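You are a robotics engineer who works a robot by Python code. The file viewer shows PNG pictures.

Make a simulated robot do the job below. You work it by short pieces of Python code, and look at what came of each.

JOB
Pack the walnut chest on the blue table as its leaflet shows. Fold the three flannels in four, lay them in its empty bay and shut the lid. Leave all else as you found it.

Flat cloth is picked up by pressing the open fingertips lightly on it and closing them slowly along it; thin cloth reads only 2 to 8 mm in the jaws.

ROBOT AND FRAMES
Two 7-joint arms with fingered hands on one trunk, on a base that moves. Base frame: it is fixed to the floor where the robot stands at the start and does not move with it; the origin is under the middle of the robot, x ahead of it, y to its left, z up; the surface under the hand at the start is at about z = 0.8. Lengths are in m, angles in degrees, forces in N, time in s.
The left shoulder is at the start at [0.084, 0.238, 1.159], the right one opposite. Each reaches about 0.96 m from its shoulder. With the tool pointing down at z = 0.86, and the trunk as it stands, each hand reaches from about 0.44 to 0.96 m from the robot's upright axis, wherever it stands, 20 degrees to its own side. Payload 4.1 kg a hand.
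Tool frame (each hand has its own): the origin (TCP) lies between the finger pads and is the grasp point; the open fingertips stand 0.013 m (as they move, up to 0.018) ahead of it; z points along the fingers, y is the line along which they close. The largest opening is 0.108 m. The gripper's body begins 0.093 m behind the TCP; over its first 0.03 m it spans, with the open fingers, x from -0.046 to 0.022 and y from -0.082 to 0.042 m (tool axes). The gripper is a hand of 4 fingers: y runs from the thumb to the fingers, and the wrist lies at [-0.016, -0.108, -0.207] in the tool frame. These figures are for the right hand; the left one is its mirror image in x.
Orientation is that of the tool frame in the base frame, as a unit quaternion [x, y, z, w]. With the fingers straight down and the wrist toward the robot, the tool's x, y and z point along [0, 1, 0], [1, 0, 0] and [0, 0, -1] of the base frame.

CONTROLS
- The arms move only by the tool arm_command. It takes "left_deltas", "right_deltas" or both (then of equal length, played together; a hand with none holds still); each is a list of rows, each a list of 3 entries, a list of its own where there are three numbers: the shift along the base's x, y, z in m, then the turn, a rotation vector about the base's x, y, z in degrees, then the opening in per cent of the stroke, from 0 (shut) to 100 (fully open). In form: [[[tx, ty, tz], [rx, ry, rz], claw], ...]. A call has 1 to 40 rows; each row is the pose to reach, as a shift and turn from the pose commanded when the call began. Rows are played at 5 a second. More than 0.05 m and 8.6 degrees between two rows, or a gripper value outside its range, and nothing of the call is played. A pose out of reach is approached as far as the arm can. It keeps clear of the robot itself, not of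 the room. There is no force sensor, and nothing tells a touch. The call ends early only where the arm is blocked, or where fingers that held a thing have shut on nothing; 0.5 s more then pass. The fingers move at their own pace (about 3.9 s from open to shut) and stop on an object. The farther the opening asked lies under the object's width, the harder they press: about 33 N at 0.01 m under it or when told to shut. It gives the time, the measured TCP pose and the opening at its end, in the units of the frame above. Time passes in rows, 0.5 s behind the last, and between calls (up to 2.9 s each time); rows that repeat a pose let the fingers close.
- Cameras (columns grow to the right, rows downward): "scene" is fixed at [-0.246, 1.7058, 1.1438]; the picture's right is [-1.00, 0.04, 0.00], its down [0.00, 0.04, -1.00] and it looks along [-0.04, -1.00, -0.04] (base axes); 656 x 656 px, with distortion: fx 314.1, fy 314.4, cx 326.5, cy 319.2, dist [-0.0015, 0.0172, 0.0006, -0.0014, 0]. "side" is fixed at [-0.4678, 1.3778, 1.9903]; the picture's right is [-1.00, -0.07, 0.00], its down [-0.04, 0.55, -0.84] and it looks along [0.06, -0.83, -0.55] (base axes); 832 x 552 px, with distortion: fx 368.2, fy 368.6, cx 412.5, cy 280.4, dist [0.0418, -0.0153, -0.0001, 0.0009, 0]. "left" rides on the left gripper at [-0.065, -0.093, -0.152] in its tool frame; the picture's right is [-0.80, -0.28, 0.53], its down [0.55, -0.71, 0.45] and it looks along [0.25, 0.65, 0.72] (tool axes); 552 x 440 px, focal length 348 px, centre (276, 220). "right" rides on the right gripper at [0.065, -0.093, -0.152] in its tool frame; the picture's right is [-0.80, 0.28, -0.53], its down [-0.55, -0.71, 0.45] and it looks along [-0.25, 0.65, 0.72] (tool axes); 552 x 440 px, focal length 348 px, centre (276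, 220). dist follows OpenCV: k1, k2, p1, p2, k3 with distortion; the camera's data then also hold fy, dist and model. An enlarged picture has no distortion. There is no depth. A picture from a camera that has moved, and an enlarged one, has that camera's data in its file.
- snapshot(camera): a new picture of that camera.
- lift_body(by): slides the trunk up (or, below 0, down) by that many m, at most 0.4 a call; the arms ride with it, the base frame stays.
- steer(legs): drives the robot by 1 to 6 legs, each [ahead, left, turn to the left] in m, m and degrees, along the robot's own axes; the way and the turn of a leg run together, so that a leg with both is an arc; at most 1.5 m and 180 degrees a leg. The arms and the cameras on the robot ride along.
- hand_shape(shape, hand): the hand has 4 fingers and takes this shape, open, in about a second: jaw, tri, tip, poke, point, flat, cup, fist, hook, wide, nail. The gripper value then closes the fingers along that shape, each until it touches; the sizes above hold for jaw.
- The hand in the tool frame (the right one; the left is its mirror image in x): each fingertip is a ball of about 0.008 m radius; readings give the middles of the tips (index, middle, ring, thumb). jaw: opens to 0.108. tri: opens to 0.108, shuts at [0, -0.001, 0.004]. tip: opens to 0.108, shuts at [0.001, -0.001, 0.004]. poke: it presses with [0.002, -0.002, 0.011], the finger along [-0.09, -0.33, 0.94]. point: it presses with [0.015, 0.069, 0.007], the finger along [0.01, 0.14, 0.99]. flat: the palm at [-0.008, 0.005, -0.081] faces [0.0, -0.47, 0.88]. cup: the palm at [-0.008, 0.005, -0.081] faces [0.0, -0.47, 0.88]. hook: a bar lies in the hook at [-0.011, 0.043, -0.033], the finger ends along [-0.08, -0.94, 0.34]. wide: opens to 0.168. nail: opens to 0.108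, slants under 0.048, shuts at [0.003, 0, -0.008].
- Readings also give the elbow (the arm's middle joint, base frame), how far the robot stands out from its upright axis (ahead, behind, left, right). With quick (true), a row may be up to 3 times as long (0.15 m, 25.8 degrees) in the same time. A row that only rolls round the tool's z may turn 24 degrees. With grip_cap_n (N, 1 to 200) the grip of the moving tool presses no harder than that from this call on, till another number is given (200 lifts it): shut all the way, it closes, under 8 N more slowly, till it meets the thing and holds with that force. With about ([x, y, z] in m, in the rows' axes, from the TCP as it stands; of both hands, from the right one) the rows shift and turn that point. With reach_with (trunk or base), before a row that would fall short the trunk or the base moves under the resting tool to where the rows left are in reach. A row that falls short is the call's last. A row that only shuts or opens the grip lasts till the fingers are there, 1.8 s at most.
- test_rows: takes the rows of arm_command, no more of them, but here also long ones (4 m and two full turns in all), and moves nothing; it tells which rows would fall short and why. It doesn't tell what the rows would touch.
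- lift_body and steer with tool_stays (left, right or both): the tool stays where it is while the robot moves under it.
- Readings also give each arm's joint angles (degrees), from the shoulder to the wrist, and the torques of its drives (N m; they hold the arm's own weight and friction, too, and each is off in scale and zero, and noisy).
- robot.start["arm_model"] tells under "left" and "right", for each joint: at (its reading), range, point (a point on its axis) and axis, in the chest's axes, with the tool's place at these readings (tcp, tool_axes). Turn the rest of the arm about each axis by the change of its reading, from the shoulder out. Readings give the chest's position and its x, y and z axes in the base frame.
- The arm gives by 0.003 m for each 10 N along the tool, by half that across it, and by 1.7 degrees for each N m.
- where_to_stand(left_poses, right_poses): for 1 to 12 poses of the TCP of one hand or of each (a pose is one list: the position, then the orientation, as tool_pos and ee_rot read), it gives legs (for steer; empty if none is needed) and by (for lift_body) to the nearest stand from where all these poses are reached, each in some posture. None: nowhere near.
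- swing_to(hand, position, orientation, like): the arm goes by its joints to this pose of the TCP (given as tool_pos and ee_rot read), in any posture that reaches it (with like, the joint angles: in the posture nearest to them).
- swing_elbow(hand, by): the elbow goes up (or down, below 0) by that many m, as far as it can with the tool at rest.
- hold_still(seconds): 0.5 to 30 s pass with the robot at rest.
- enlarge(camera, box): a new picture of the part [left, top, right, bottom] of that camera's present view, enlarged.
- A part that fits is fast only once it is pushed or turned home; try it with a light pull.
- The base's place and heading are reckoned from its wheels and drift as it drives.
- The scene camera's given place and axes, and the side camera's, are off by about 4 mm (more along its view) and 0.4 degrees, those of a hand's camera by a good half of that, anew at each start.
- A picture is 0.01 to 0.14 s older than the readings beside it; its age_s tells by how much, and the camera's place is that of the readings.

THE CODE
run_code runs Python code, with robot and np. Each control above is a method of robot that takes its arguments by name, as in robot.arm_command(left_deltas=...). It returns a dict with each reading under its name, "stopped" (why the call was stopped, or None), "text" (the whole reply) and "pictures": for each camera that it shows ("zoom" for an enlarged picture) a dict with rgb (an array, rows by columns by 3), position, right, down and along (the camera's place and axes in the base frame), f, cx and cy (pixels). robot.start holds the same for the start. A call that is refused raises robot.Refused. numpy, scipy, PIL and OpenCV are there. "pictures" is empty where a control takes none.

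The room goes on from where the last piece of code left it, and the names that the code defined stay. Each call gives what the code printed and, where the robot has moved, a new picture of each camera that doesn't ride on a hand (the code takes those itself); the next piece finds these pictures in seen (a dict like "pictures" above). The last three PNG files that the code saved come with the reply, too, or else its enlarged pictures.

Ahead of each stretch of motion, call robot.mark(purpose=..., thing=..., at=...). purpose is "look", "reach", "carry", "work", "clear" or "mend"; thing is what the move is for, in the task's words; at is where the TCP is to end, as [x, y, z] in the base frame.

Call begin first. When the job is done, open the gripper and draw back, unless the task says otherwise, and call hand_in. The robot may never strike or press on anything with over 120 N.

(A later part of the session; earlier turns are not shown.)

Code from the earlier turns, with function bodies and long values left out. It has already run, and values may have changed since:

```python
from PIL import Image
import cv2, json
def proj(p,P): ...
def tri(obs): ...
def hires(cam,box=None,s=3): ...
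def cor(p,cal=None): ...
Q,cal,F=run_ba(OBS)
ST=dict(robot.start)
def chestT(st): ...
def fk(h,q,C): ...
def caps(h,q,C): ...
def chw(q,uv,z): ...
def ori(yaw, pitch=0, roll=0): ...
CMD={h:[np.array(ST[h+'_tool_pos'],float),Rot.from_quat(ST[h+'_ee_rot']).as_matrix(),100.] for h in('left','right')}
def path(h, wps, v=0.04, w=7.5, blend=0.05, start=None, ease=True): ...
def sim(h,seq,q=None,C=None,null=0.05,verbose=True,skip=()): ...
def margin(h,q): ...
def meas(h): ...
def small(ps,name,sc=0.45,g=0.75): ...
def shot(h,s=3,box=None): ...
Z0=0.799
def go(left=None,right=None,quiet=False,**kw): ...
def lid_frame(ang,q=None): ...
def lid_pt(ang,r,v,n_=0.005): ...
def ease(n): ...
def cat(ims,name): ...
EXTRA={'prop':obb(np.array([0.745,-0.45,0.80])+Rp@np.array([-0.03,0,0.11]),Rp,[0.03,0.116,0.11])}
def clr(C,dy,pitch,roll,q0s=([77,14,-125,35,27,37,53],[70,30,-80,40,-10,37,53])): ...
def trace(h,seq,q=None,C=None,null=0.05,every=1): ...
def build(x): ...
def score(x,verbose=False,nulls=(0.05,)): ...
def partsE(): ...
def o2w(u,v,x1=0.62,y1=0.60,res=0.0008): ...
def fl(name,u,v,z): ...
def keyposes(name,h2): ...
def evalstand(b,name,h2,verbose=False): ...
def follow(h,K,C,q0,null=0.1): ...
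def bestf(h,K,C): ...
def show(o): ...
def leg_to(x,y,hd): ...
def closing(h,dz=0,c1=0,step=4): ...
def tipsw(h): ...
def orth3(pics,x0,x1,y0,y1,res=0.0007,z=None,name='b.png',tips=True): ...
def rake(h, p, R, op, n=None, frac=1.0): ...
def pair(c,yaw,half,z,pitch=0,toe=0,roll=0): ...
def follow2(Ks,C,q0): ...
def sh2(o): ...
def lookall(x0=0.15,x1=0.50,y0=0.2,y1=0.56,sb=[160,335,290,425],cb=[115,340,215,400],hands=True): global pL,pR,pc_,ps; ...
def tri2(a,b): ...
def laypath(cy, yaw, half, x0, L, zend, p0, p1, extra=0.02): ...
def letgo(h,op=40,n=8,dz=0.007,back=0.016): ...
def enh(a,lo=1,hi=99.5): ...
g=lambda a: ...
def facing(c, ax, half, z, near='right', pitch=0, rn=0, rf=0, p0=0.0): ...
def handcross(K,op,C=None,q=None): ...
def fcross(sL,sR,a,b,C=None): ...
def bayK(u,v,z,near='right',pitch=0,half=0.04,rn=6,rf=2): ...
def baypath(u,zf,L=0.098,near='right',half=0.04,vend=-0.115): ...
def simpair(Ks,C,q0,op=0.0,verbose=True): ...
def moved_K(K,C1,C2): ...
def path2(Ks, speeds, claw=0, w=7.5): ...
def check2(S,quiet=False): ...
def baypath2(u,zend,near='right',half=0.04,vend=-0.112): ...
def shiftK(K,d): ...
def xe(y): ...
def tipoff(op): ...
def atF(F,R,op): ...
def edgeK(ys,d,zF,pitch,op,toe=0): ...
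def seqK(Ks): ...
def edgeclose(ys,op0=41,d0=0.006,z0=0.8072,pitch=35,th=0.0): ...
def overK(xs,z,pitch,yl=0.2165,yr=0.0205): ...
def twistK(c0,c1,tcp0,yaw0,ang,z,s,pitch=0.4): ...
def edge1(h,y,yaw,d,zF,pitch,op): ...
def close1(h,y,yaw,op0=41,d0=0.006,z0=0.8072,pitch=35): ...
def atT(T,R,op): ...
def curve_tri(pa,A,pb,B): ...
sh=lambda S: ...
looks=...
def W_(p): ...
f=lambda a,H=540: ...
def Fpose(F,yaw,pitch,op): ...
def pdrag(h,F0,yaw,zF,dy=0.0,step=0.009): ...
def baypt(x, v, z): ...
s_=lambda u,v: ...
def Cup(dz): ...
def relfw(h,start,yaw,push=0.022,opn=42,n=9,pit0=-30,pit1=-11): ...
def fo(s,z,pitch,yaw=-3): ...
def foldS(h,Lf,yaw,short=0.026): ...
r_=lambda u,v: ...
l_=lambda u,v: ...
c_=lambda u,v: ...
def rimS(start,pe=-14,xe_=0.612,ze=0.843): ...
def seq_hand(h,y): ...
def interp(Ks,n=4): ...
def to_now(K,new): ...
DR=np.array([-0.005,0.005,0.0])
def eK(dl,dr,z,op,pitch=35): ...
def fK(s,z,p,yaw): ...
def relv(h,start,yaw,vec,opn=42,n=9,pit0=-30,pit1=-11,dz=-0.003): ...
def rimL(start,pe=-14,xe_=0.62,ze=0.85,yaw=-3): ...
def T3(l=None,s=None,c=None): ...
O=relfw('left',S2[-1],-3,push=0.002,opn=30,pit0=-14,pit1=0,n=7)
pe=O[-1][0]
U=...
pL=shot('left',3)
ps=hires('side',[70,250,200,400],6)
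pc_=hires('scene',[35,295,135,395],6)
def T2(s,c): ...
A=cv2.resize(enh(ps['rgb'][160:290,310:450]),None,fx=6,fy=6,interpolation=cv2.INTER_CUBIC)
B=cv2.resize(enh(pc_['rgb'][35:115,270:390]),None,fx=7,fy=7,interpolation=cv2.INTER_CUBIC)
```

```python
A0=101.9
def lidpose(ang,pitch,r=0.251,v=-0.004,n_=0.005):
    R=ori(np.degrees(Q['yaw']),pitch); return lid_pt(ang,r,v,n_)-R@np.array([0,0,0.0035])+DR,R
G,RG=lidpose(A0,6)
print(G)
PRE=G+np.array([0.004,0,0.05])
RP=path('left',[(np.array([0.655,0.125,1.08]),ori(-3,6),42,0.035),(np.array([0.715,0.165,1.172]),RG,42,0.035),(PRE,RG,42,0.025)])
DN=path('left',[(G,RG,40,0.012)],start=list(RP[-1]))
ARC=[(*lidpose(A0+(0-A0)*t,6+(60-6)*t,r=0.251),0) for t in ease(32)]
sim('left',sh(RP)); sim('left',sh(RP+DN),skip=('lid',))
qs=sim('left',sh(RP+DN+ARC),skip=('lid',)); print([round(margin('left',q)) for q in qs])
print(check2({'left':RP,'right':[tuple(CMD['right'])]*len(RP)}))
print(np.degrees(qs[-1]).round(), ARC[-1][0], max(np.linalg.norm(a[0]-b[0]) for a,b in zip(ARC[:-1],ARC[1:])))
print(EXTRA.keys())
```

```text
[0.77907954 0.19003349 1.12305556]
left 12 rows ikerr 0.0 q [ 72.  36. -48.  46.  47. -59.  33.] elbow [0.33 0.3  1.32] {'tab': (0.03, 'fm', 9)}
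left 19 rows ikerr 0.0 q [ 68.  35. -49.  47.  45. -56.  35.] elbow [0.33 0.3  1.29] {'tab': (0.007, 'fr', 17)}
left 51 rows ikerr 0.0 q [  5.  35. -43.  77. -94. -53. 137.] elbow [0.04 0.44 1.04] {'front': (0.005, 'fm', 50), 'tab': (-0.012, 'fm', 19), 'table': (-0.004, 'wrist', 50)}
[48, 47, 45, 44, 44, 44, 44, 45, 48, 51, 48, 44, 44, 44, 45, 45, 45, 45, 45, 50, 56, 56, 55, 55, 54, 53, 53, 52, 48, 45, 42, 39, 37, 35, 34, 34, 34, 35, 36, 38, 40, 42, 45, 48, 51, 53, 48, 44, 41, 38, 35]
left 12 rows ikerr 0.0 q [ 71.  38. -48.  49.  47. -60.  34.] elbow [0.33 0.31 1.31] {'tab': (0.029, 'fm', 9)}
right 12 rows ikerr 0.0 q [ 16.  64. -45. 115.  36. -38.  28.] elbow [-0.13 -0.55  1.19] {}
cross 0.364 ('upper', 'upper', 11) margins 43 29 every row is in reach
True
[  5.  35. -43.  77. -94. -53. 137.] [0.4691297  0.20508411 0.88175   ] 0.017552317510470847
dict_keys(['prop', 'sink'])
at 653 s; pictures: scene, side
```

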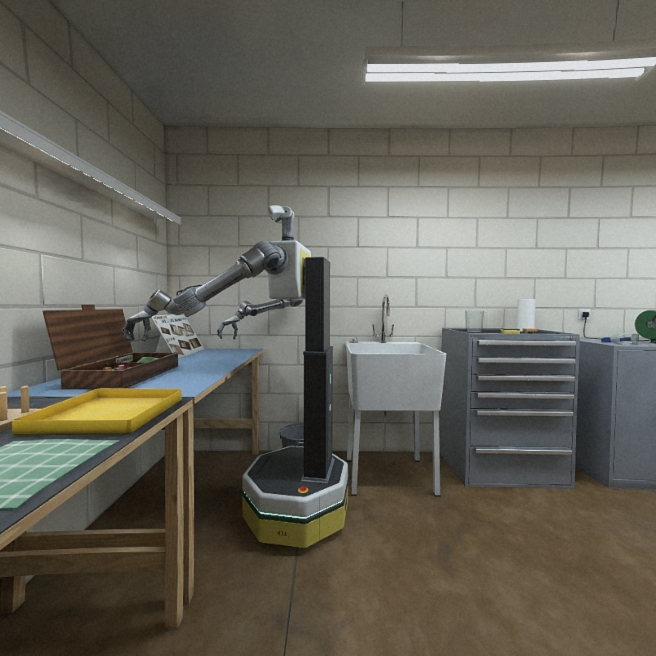

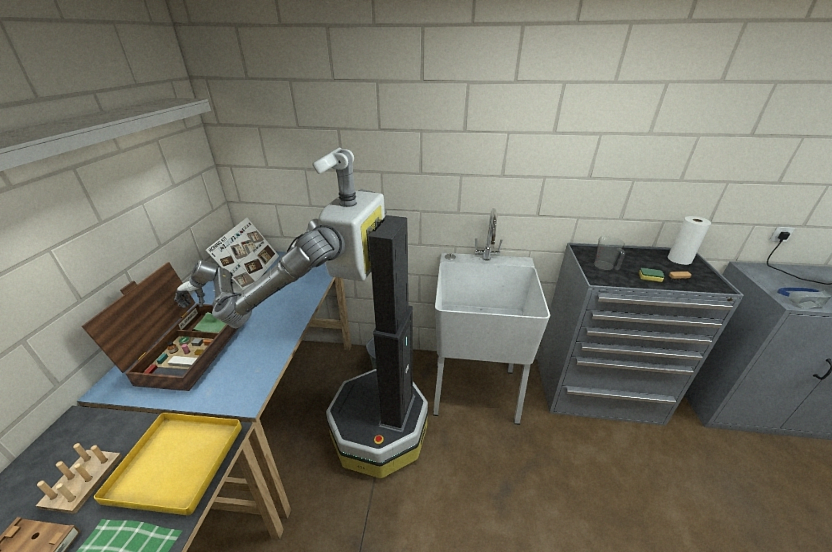

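```python
C=chestT(ST)
def tableclr(q): 
    cs=caps('left',q,C); return {k:round(min(a[2],b[2])-r-Z0,3) for k,(a,b,r) in cs.items() if min(a[2],b[2])-r-Z0<0.07}
for pe in (46,50,54,57):
    ARC=[(*lidpose(A0+(0-A0)*t,6+(pe-6)*t,r=0.251-0.003*t),0) for t in ease(32)]
    for null in (0.0,0.05):
        qs=sim('left',sh(RP+DN+ARC),skip=('lid',),null=null,verbose=False)
        print(pe,null,np.degrees(qs[-1]).round(),fk('left',qs[-1],C)[2][3].round(2),tableclr(qs[-1]))
print(robot.start['arm_model']['left']['range'])
```

```text
46 0.0 [  3.  36. -40.  87. -72. -43. 115.] [0.03 0.45 1.04] {'fore1': np.float64(0.042), 'wrist': np.float64(0.035)}
46 0.05 [  3.  36. -40.  87. -73. -43. 115.] [0.03 0.45 1.04] {'fore1': np.float64(0.042), 'wrist': np.float64(0.035)}
50 0.0 [  3.  36. -40.  84. -80. -45. 122.] [0.03 0.45 1.04] {'fore1': np.float64(0.03), 'wrist': np.float64(0.024)}
50 0.05 [  3.  35. -40.  84. -80. -44. 122.] [0.03 0.45 1.04] {'fore1': np.float64(0.03), 'wrist': np.float64(0.024)}
54 0.0 [  4.  35. -41.  81. -87. -47. 129.] [0.03 0.45 1.04] {'fore1': np.float64(0.019), 'wrist': np.float64(0.013)}
54 0.05 [  4.  35. -41.  81. -87. -47. 129.] [0.03 0.45 1.04] {'fore1': np.float64(0.019), 'wrist': np.float64(0.013)}
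57 0.0 [  4.  35. -41.  79. -91. -49. 133.] [0.03 0.44 1.04] {'fore1': np.float64(0.01), 'wrist': np.float64(0.005), 'flange': np.float64(0.065), 'cam': np.float64(0.068)}
57 0.05 [  5.  35. -42.  79. -91. -50. 133.] [0.03 0.45 1.04] {'fore1': np.float64(0.01), 'wrist': np.float64(0.005), 'flange': np.float64(0.065), 'cam': np.float64(0.068)}
[[-66.0, 170.0], [-23.0, 147.0], [-147.0, 147.0], [2.0, 144.0], [-164.0, 164.0], [-115.0, 115.0], [-172.0, 172.0]]
at 653 s; pictures: none, as the robot has not moved
```

```python
G,RG=lidpose(A0,4,r=0.251)
PRE=G+np.array([0.005,0,0.045])
RP=path('left',[(np.array([0.655,0.125,1.08]),ori(-3,4),42,0.035),(np.array([0.715,0.165,1.172]),RG,42,0.035),(PRE+[0,0,0.003],RG,42,0.025),(PRE,RG,42,0.015)])
print(check2({'left':RP,'right':[tuple(CMD['right'])]*len(RP)}))
robot.mark(purpose='reach',thing='lid of the chest',at=[float(x) for x in G])
go(left=RP)
pL=shot('left',2); small([pL],'a.png',0.9)
looks([110,255,255,400],[60,270,190,395],H=800)
```

```text
left 13 rows ikerr 0.0 q [ 73.  36. -48.  45.  49. -60.  32.] elbow [0.33 0.3  1.32] {'tab': (0.027, 'fm', 9)}
right 13 rows ikerr 0.0 q [ 16.  64. -45. 115.  36. -38.  28.] elbow [-0.13 -0.55  1.19] {}
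cross 0.364 ('upper', 'upper', 12) margins 42 29 every row is in reach
True
left t 656.7 pos [0.7839 0.1911 1.1681] err mm [-0.3  1.1  0. ] deg [ 0.   -0.13  0.27] open 0.0449 q [ 71.  37. -44.  48.  45. -62.  32.] elb [0.332, 0.306, 1.311] trunk 1.359
at 657 s; pictures: scene, side, a.png, c.png
```

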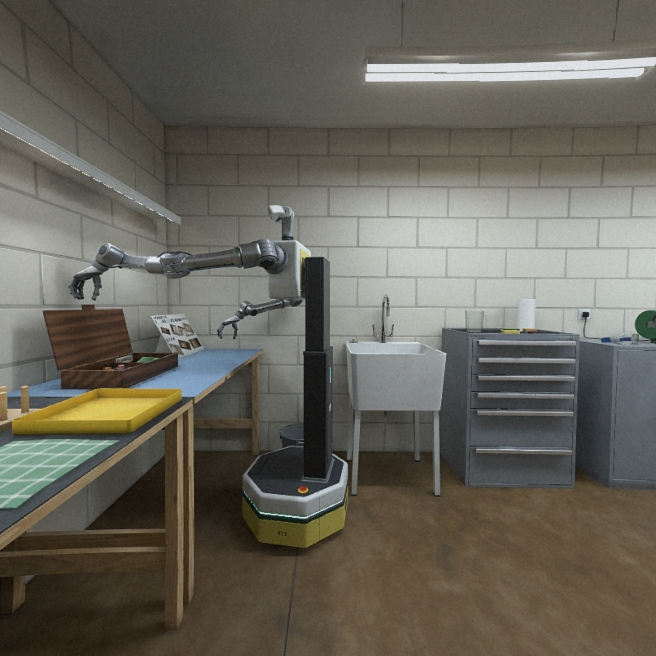

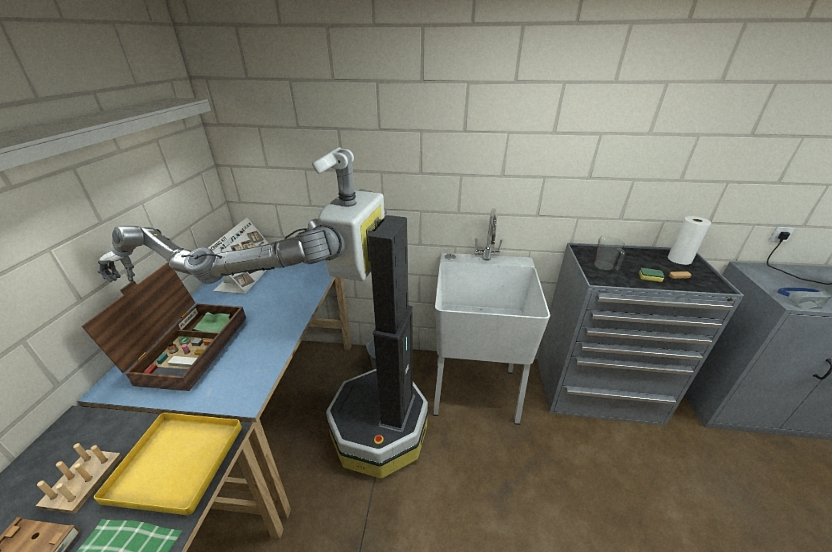

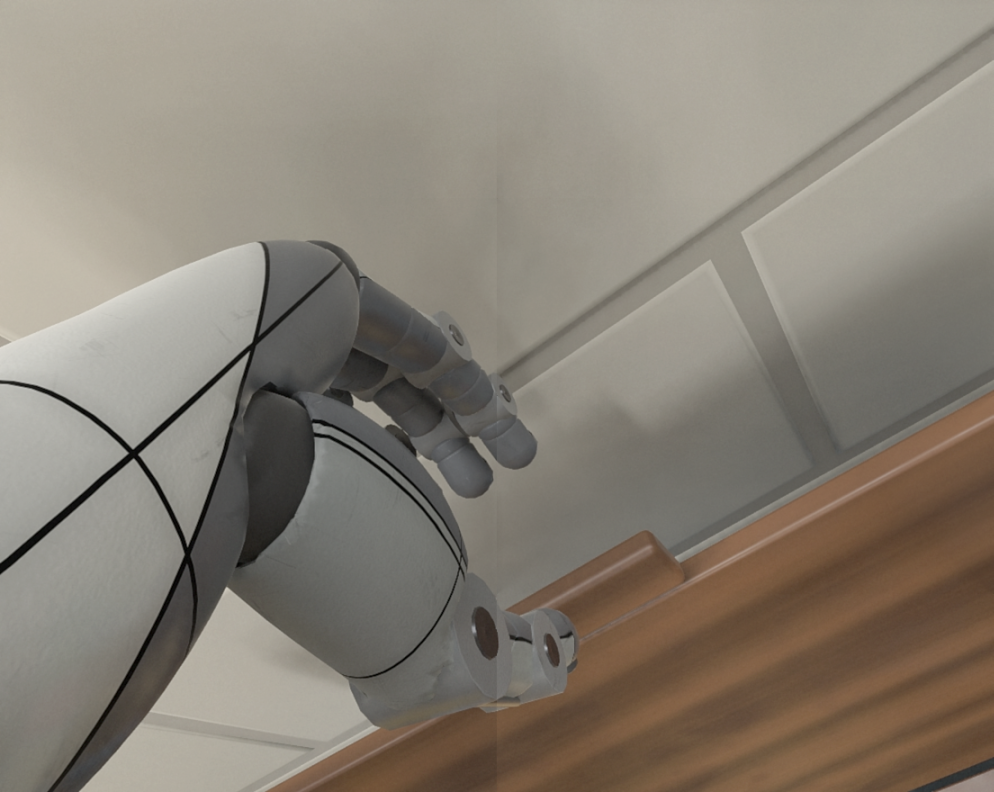

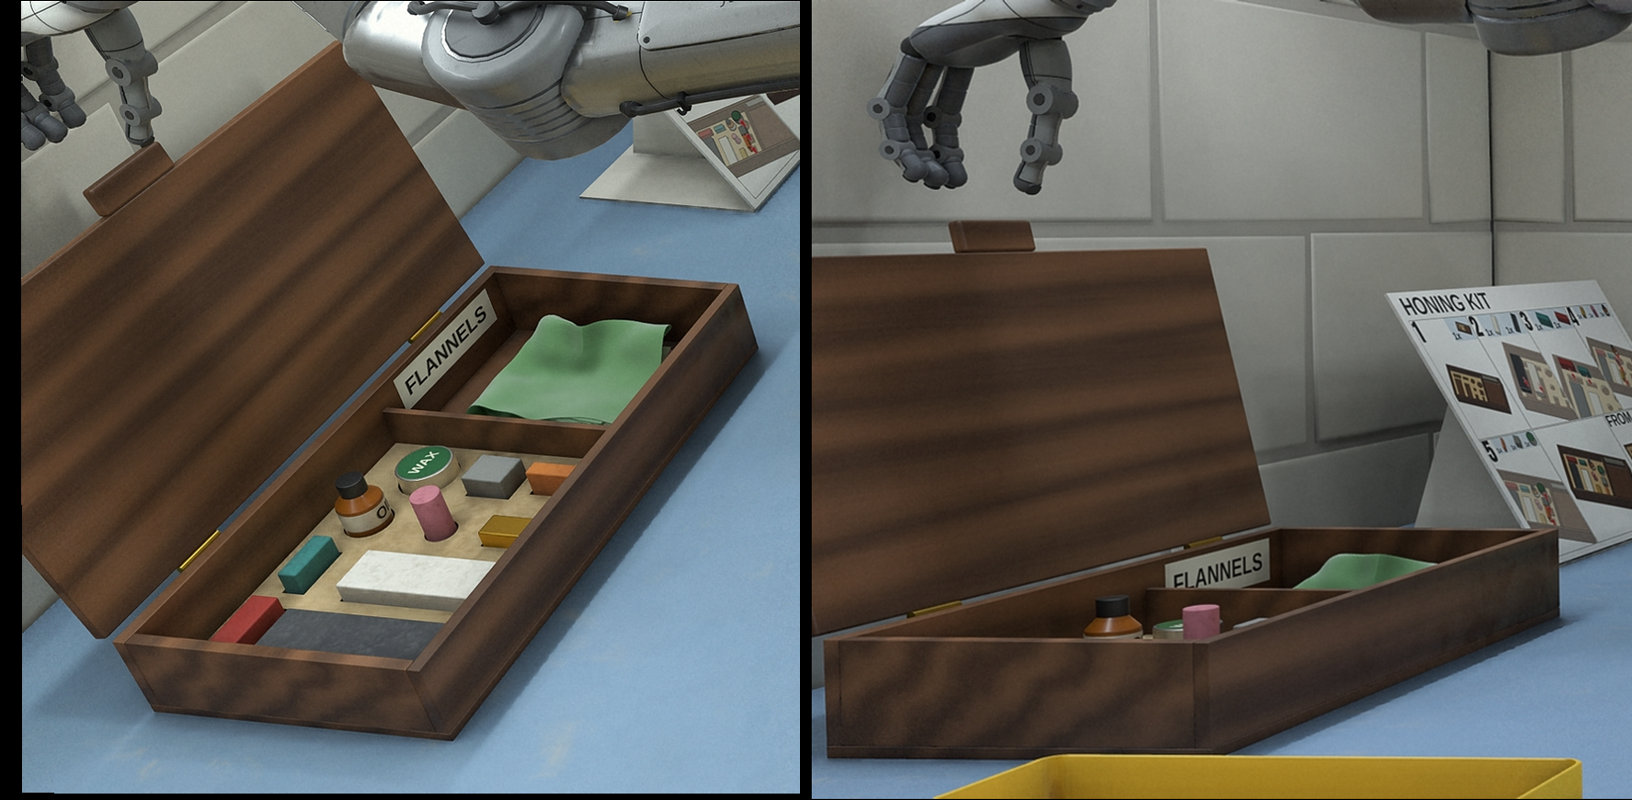

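```python
q=cor(pL); im=np.ascontiguousarray(pL['rgb'].copy())
def lp(r,v,n,a=A0): return lid_pt(a,r,v,n)+DR
def seg(im,q,A,B,c=(0,255,0),off=(0,0),s=1):
    uv=(proj(q,np.array([A,B]))-np.array(off))*s; cv2.line(im,tuple(int(round(x)) for x in uv[0]),tuple(int(round(x)) for x in uv[1]),c,1,cv2.LINE_AA)
def drawlid(im,q,a,off=(0,0),s=1):
    for (r0,r1,v0,v1,n0,n1) in ((0.2405,0.264,-0.035,0.035,-0.001,0.011),(0.002,0.2405,-0.2294,0.2294,0,0.0095)):
        for n in (n0,n1):
            P=[lp(r0,v0,n,a),lp(r1,v0,n,a),lp(r1,v1,n,a),lp(r0,v1,n,a)]
            for i in range(4): seg(im,q,P[i],P[(i+1)%4],(0,255,0) if n==n0 else (0,200,255),off,s)
crop=cv2.resize(im[500:880,500:1104],None,fx=2.5,fy=2.5,interpolation=cv2.INTER_CUBIC); drawlid(crop,q,A0,(500,500),2.5)
Image.fromarray(crop).save('a.png')
ks=ps['rgb'].shape[0]/800; kc=pc_['rgb'].shape[0]/800; w=int(ps['rgb'].shape[1]/ks)
print('green top',tri([(cor(ps),550*ks,316*ks),(cor(pc_),(1340-w)*kc,554*kc)]))
print('bottle top',tri([(cor(ps),350*ks,480*ks),(cor(pc_),(1112-w)*kc,597*kc)]))
```

```text
green top (array([0.63521273, 0.01365614, 0.85877766]), [0.0006, 0.0006])
bottle top (array([0.67736483, 0.23766264, 0.86537277]), [0.0008, 0.0008])
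at 657 s; pictures: a.png
```

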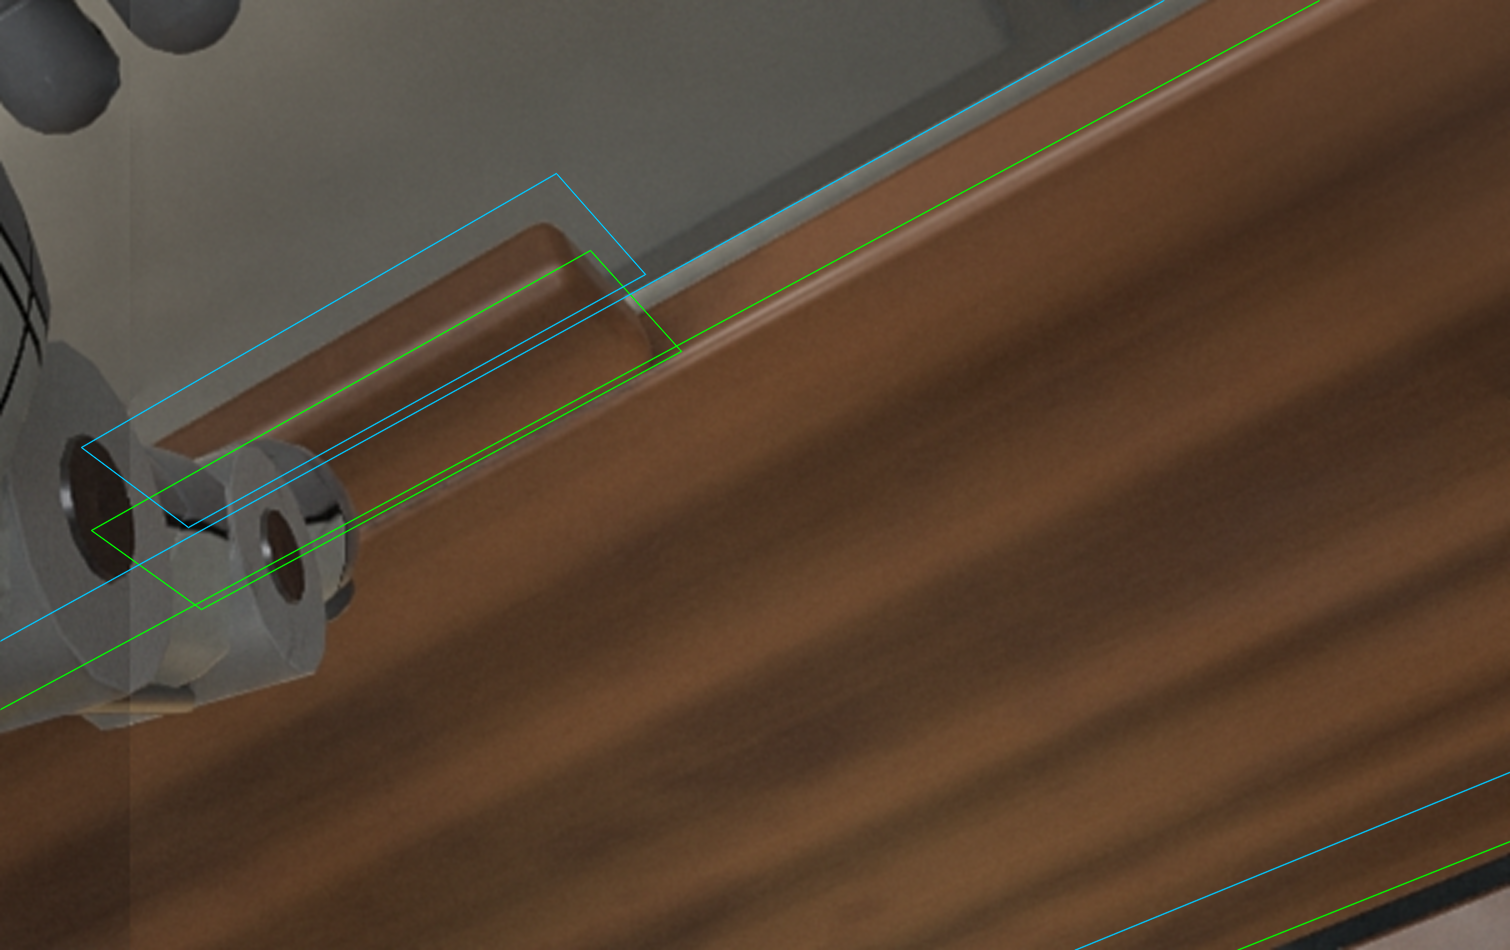

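```python
COR=np.array([-0.002,0.002,0])
def lidpose(ang,pitch,r=0.251,v=-0.004,n_=0.005):
    R=ori(np.degrees(Q['yaw']),pitch); return lid_pt(ang,r,v,n_)-R@np.array([0,0,0.0035])+DR+COR,R
G,RG=lidpose(A0,4,r=0.2505)
DN=path('left',[(G,RG,26,0.012)])
go(left=DN+[(G,RG,0)],grip_cap_n=10)
pL=shot('left',2); small([pL],'a.png',0.9)
looks([90,255,160,315],[55,275,125,325],H=640)
print(ST['left_fingertips'])
```

```text
left t 660.2 pos [0.7767 0.1928 1.1224] err mm [-0.4  0.8 -0.2] deg [0.01 0.03 0.27] open 0.0076 q [ 66.  36. -44.  50.  43. -60.  34.] elb [0.325, 0.315, 1.282] trunk 1.359
[[-0.0079, 0.0094, 0.0041], [0.0088, 0.0096, 0.0041], [0.028, 0.0117, -0.0003], [-0.0002, -0.0127, 0.0033]]
at 660 s; pictures: scene, side, a.png, c.png
```

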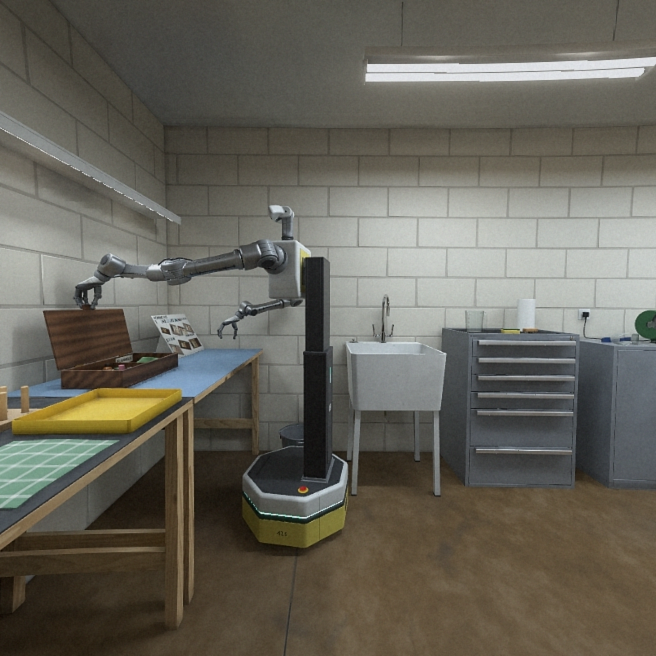

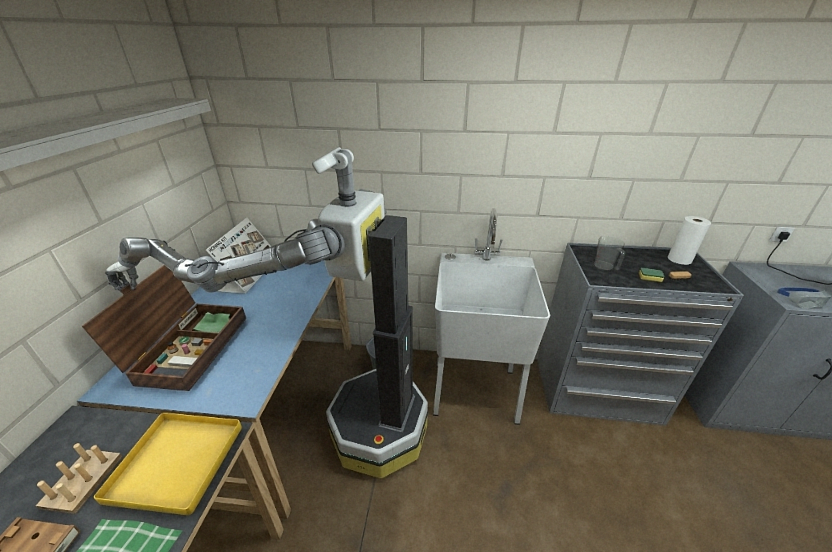

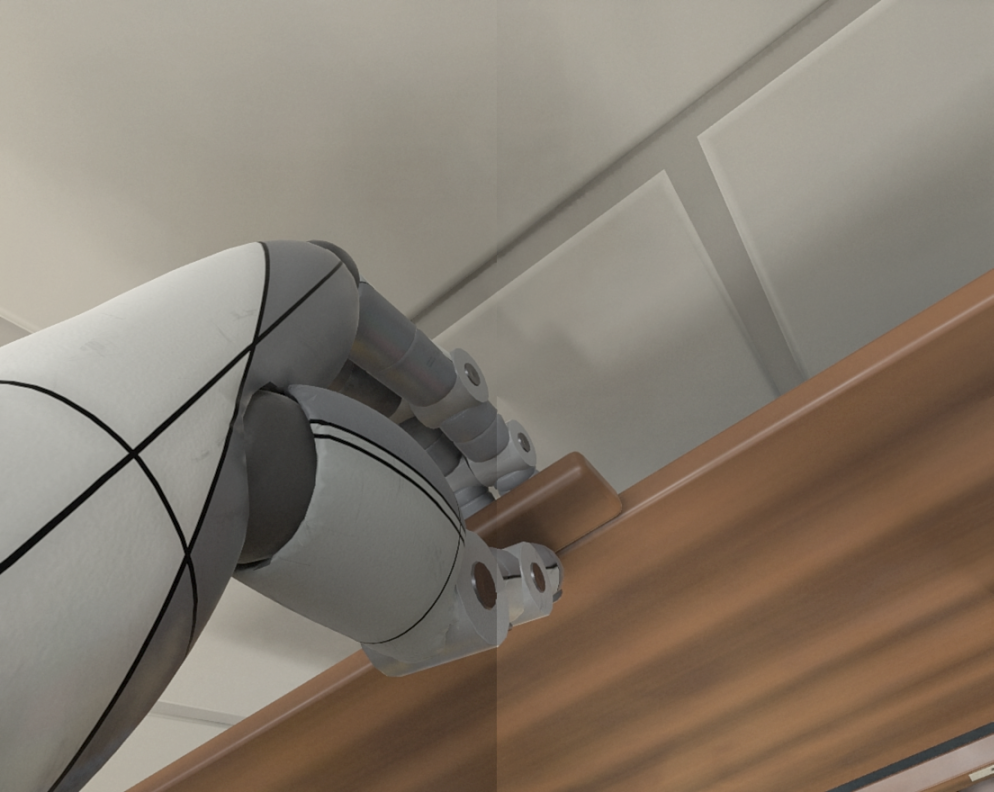

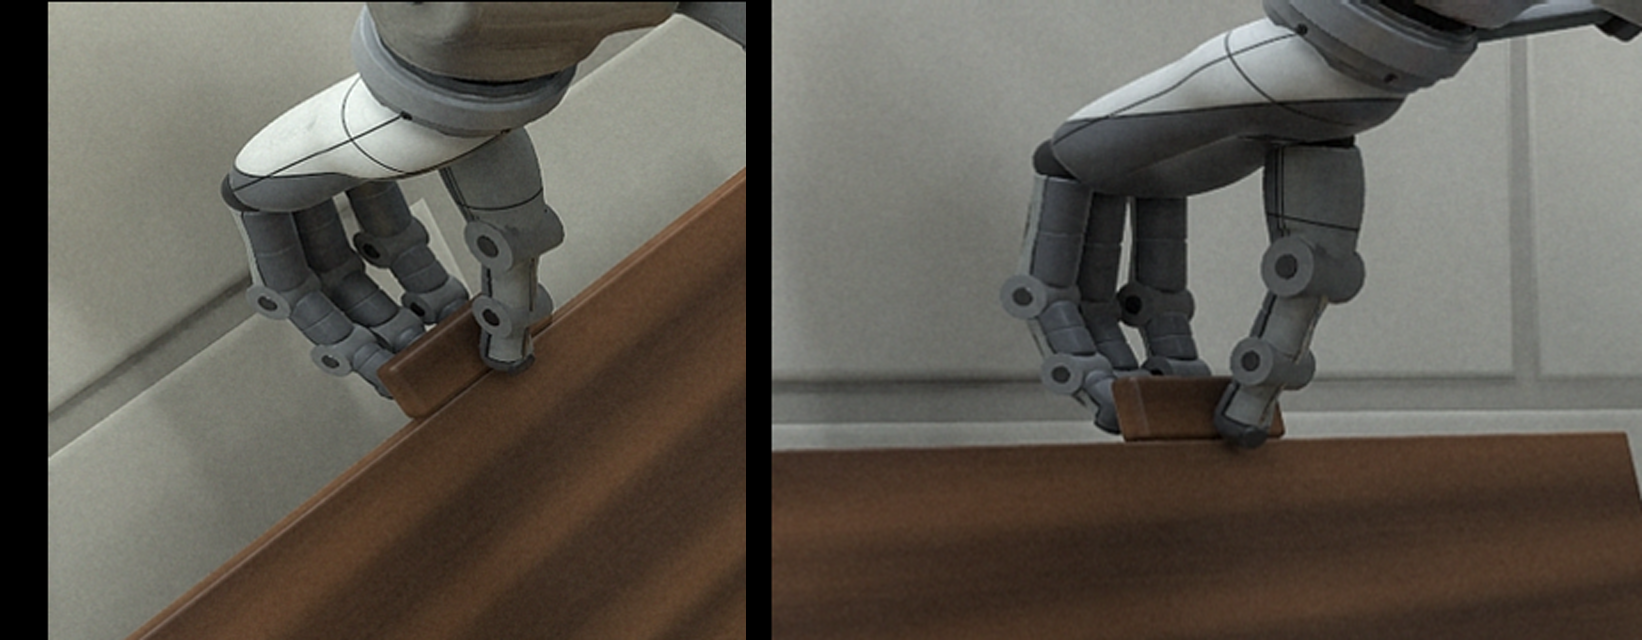

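```python
def arcp(a,pe=48,re=0.2455):
    t=(A0-a)/A0; return lidpose(a,4+(pe-4)*t,r=0.2505+(re-0.2505)*t**2)
ARC=[(*arcp(A0+(12-A0)*t),0) for t in ease(27)]
print(max(np.linalg.norm(a[0]-b[0]) for a,b in zip(ARC[:-1],ARC[1:])))
qs=sim('left',sh(ARC),skip=('lid','tab')); print(tableclr(qs[-1]))
ok=check2({'left':ARC,'right':[tuple(CMD['right'])]*len(ARC)},quiet=True)
if ok:
    robot.mark(purpose='work',thing='lid of the chest',at=[float(x) for x in arcp(0)[0]])
    go(left=ARC)
    pL=shot('left',2); small([pL],'a.png',0.9)
    looks([170,300,290,410],[100,325,220,405],H=700)
    print(ST['left_fingertips'],ST['left_joint torques'])
```

```text
0.018226162383219956
left 27 rows ikerr 0.0 q [  3.  37. -37.  98. -57. -44.  97.] elbow [0.03 0.46 1.04] {}
{}
cross 0.365 ('upper', 'upper', 0) margins 31 29 every row is in reach
left t 666.1 pos [0.4755 0.2071 0.9341] err mm [-3.1  0.6  0.4] deg [-0.04 -0.87  0.16] open 0.0092 q [  2.  39. -38.  99. -58. -45. 100.] elb [0.023, 0.471, 1.05] trunk 1.359
[[-0.0088, 0.0082, 0.0045], [0.0095, 0.0107, 0.0046], [0.0262, 0.0075, 0.0001], [0.0008, -0.0185, 0.0038]] [9.37, 7.48, 6.66, 4.4, -0.31, -0.36, 0.03]
at 666 s; pictures: scene, side, a.png, c.png
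```

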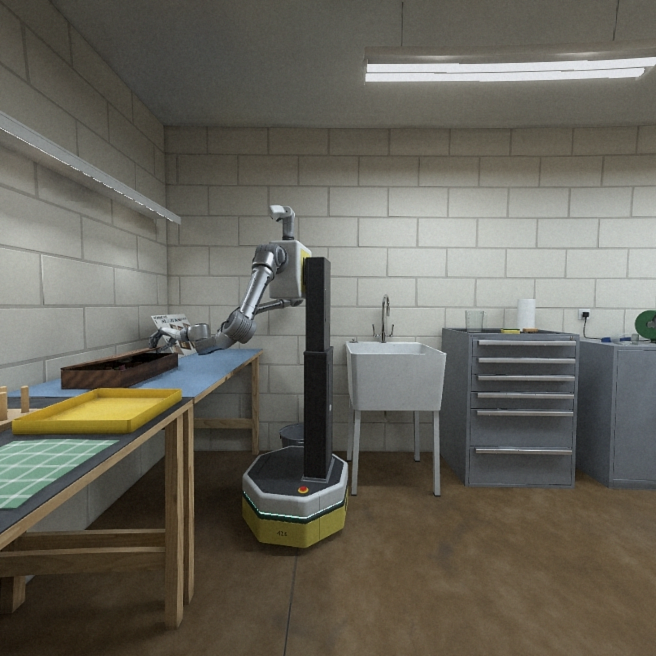

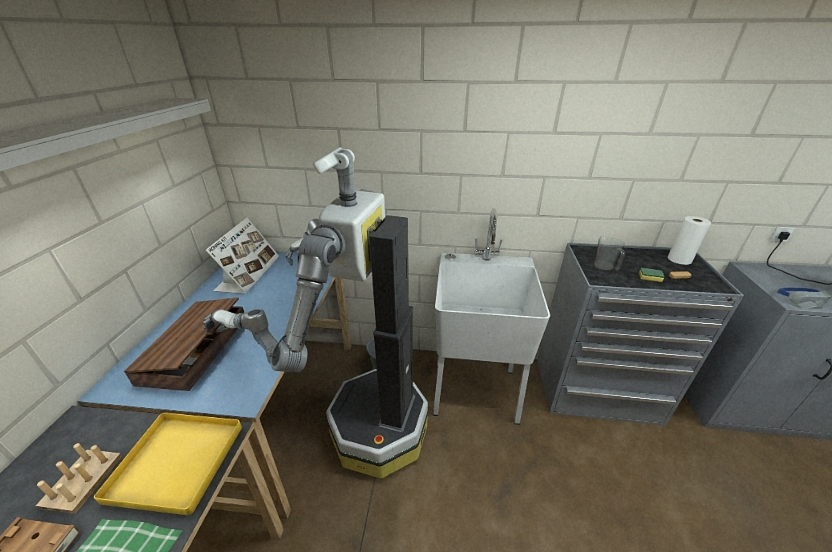

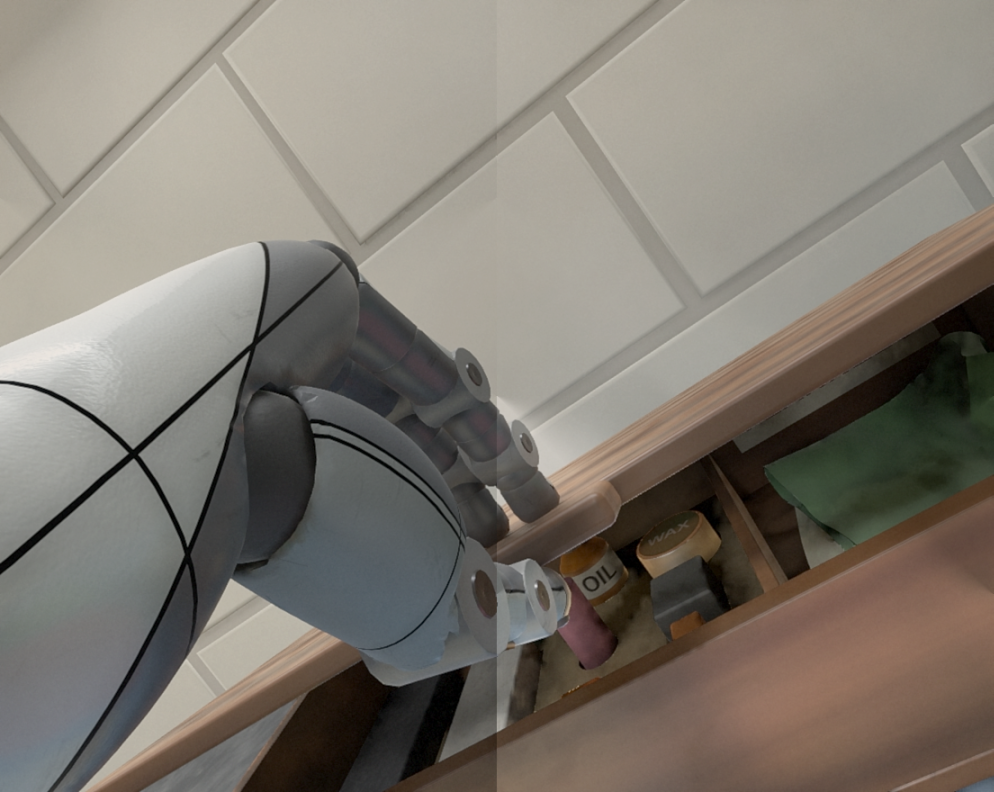

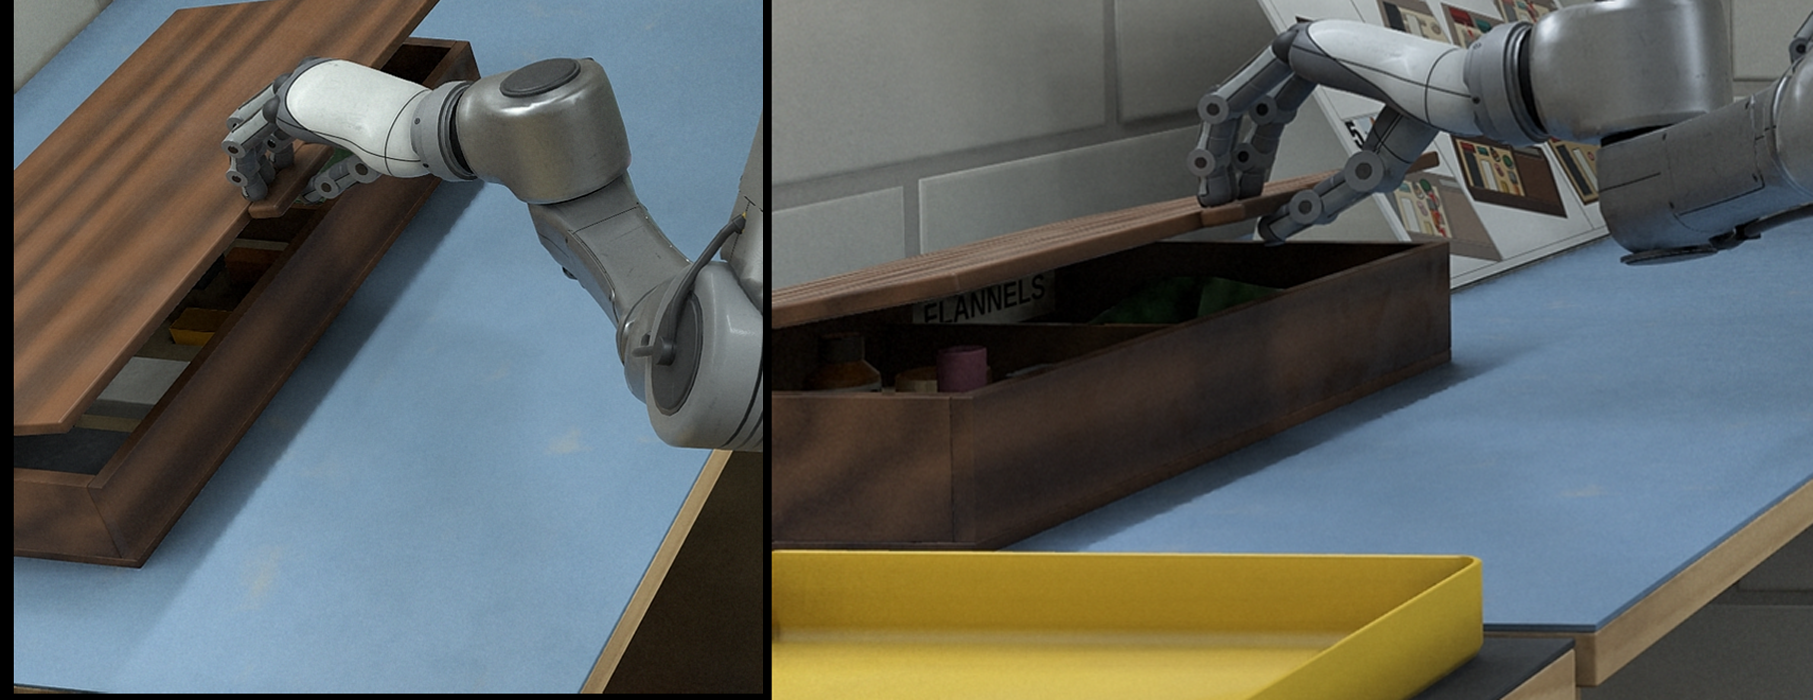

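```python
p,R=meas('left'); T=[p+R@np.array(t) for t in ST['left_fingertips']]
for a in (12,11,10.5):
    H,d,n,vv=lid_frame(a); H=H+DR+COR
    print(a,[np.round([(t-H)@d,(t-H)@n,(t-H)@vv],4) for t in T])
pL=shot('left',2); q=cor(pL)
def lp(r,v,n,a=A0): return lid_pt(a,r,v,n)+DR+COR
crop=cv2.resize(enh(pL['rgb'][380:880,480:1104]),None,fx=2.4,fy=2.4,interpolation=cv2.INTER_CUBIC); drawlid(crop,q,11,(480,380),2.4)
def cp(u,v,z): return np.r_[chw(Q,np.array([u,v]),0)[0][:2],z]+DR+COR
for (u,z) in ((-0.1193,0.8736),(-0.1102,0.8736),(-0.1193,0.7995)): seg(crop,q,cp(u,-0.15,z),cp(u,0.05,z),(255,0,0),(480,380),2.4)
Image.fromarray(crop).save('a.png')
ps=hires('side',[195,310,240,345],6); pc_=hires('scene',[140,330,185,365],6)
Image.fromarray(np.concatenate([f(enh(ps['rgb']),680),f(enh(pc_['rgb']),680)],1)).save('c.png')
for pe in (44,46,48,50):
    FIN=[(*lidpose(12*(1-t),np.interp(t,[0,1],[42.8,pe]),r=0.2466),0) for t in ease(8)]
    qs=sim('left',sh(FIN),skip=('lid','tab'),verbose=False); print(pe,tableclr(qs[-1]))
```

```text
12 [array([ 0.2442,  0.011 , -0.0124]), array([0.2428, 0.013 , 0.006 ]), array([0.2484, 0.0129, 0.0226]), array([ 0.2599, -0.0107, -0.0028])]
11 [array([ 0.244 ,  0.0152, -0.0124]), array([0.2425, 0.0172, 0.006 ]), array([0.2481, 0.0172, 0.0226]), array([ 0.26  , -0.0062, -0.0028])]
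10.5 [array([ 0.2439,  0.0174, -0.0124]), array([0.2424, 0.0193, 0.006 ]), array([0.2479, 0.0194, 0.0226]), array([ 0.2601, -0.0039, -0.0028])]
44 {'fore1': np.float64(0.046), 'wrist': np.float64(0.04)}
46 {'fore1': np.float64(0.04), 'wrist': np.float64(0.034)}
48 {'fore1': np.float64(0.034), 'wrist': np.float64(0.028)}
50 {'fore1': np.float64(0.029), 'wrist': np.float64(0.022)}
at 666 s; pictures: a.png, c.png
```

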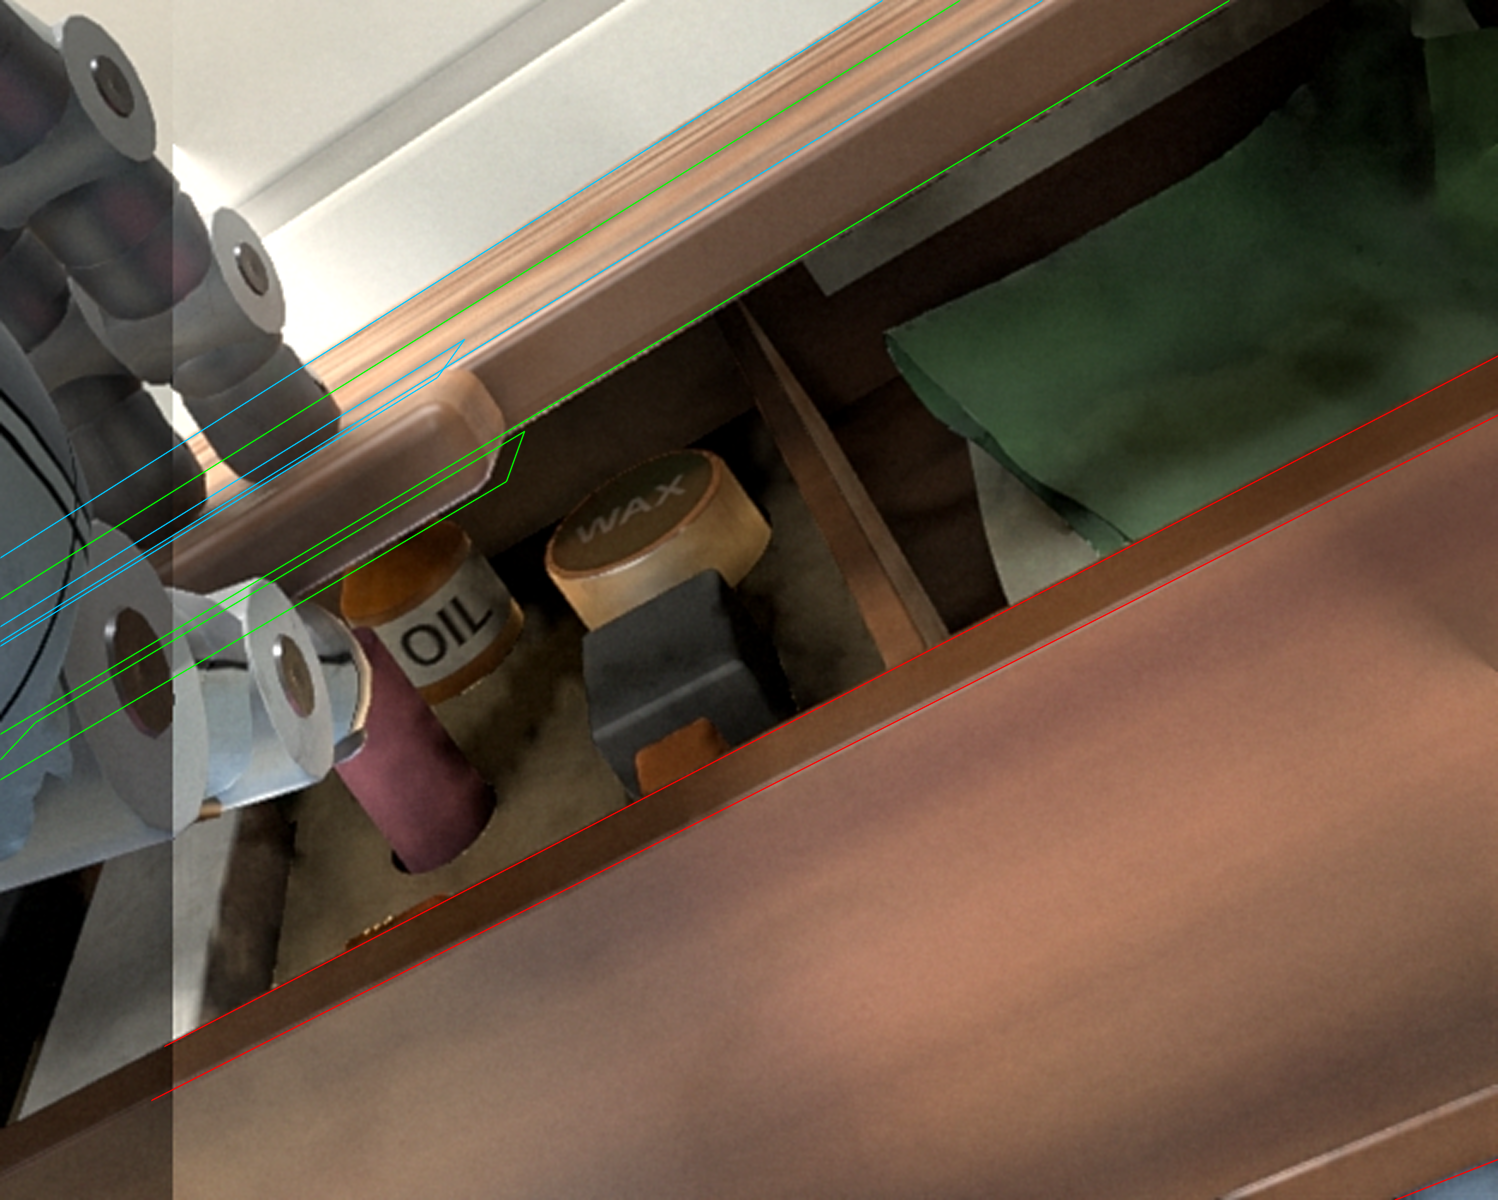

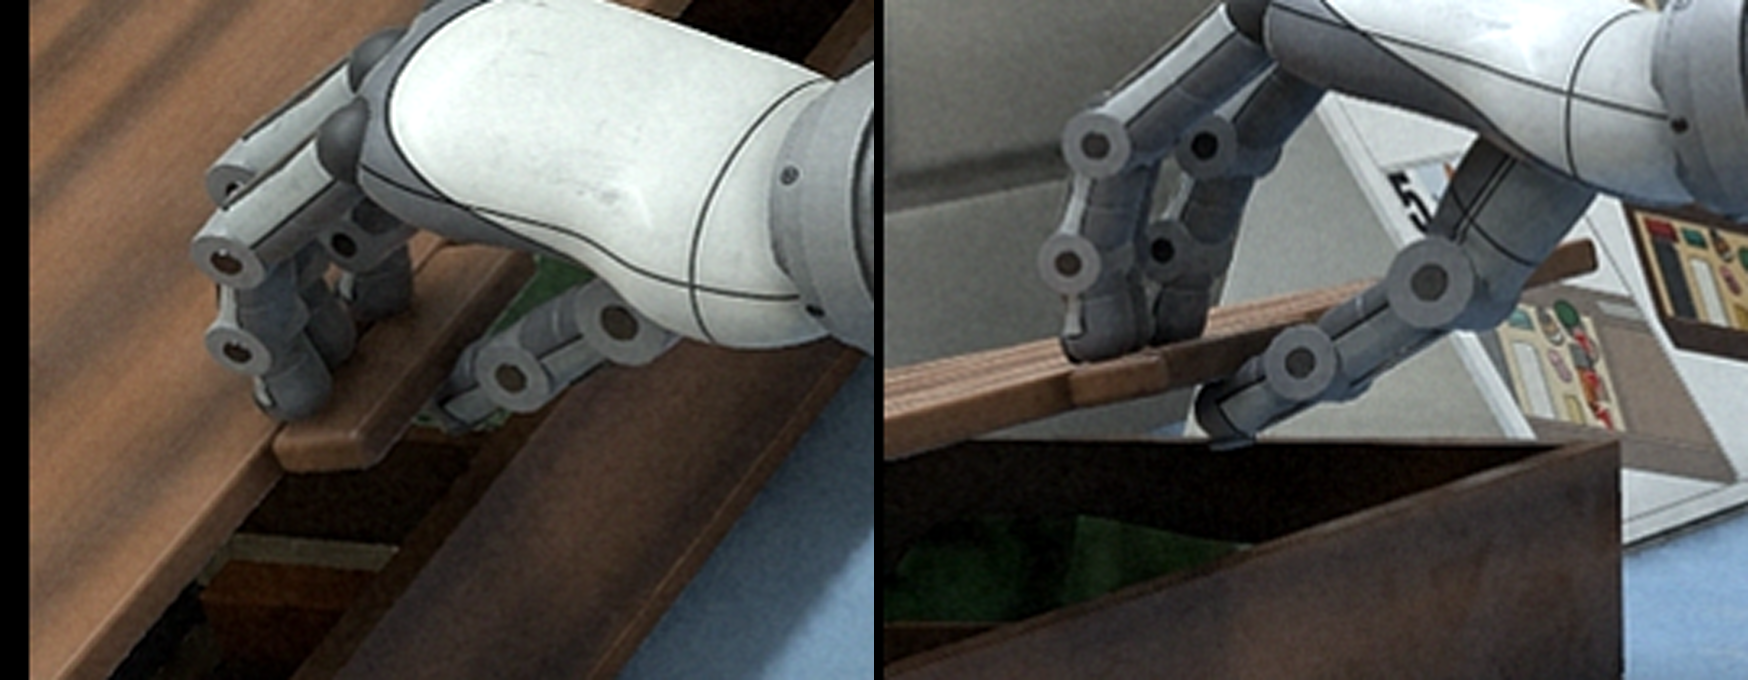

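```python
FIN=[(*lidpose(12+(0.3-12)*t,np.interp(t,[0,1],[42.8,48]),r=np.interp(t,[0,1],[0.2466,0.2445])),0) for t in ease(8)]
print(np.round(FIN[0][0]-CMD['left'][0],4))
go(left=FIN)
print(ST['left_fingertips'],ST['left_joint torques'])
pL=shot('left',2); small([pL],'a.png',0.9)
looks([115,300,290,410],[50,325,220,405],H=520)
```

```text
[-0.0008  0.     -0.0042]
left t 668.1 pos [0.469  0.2073 0.8868] err mm [-5.1  0.6  3.2] deg [-0.15 -1.07  0.06] open 0.009 q [  1.  36. -38.  87. -79. -43. 120.] elb [0.014, 0.456, 1.038] trunk 1.359
[[-0.0081, 0.0099, 0.0056], [0.0096, 0.0115, 0.0033], [0.0281, 0.0085, -0.0008], [0.0007, -0.0215, 0.0043]] [8.34, 6.68, 5.12, 2.04, 0.82, 0.07, 0.01]
at 668 s; pictures: scene, side, a.png, c.png
```

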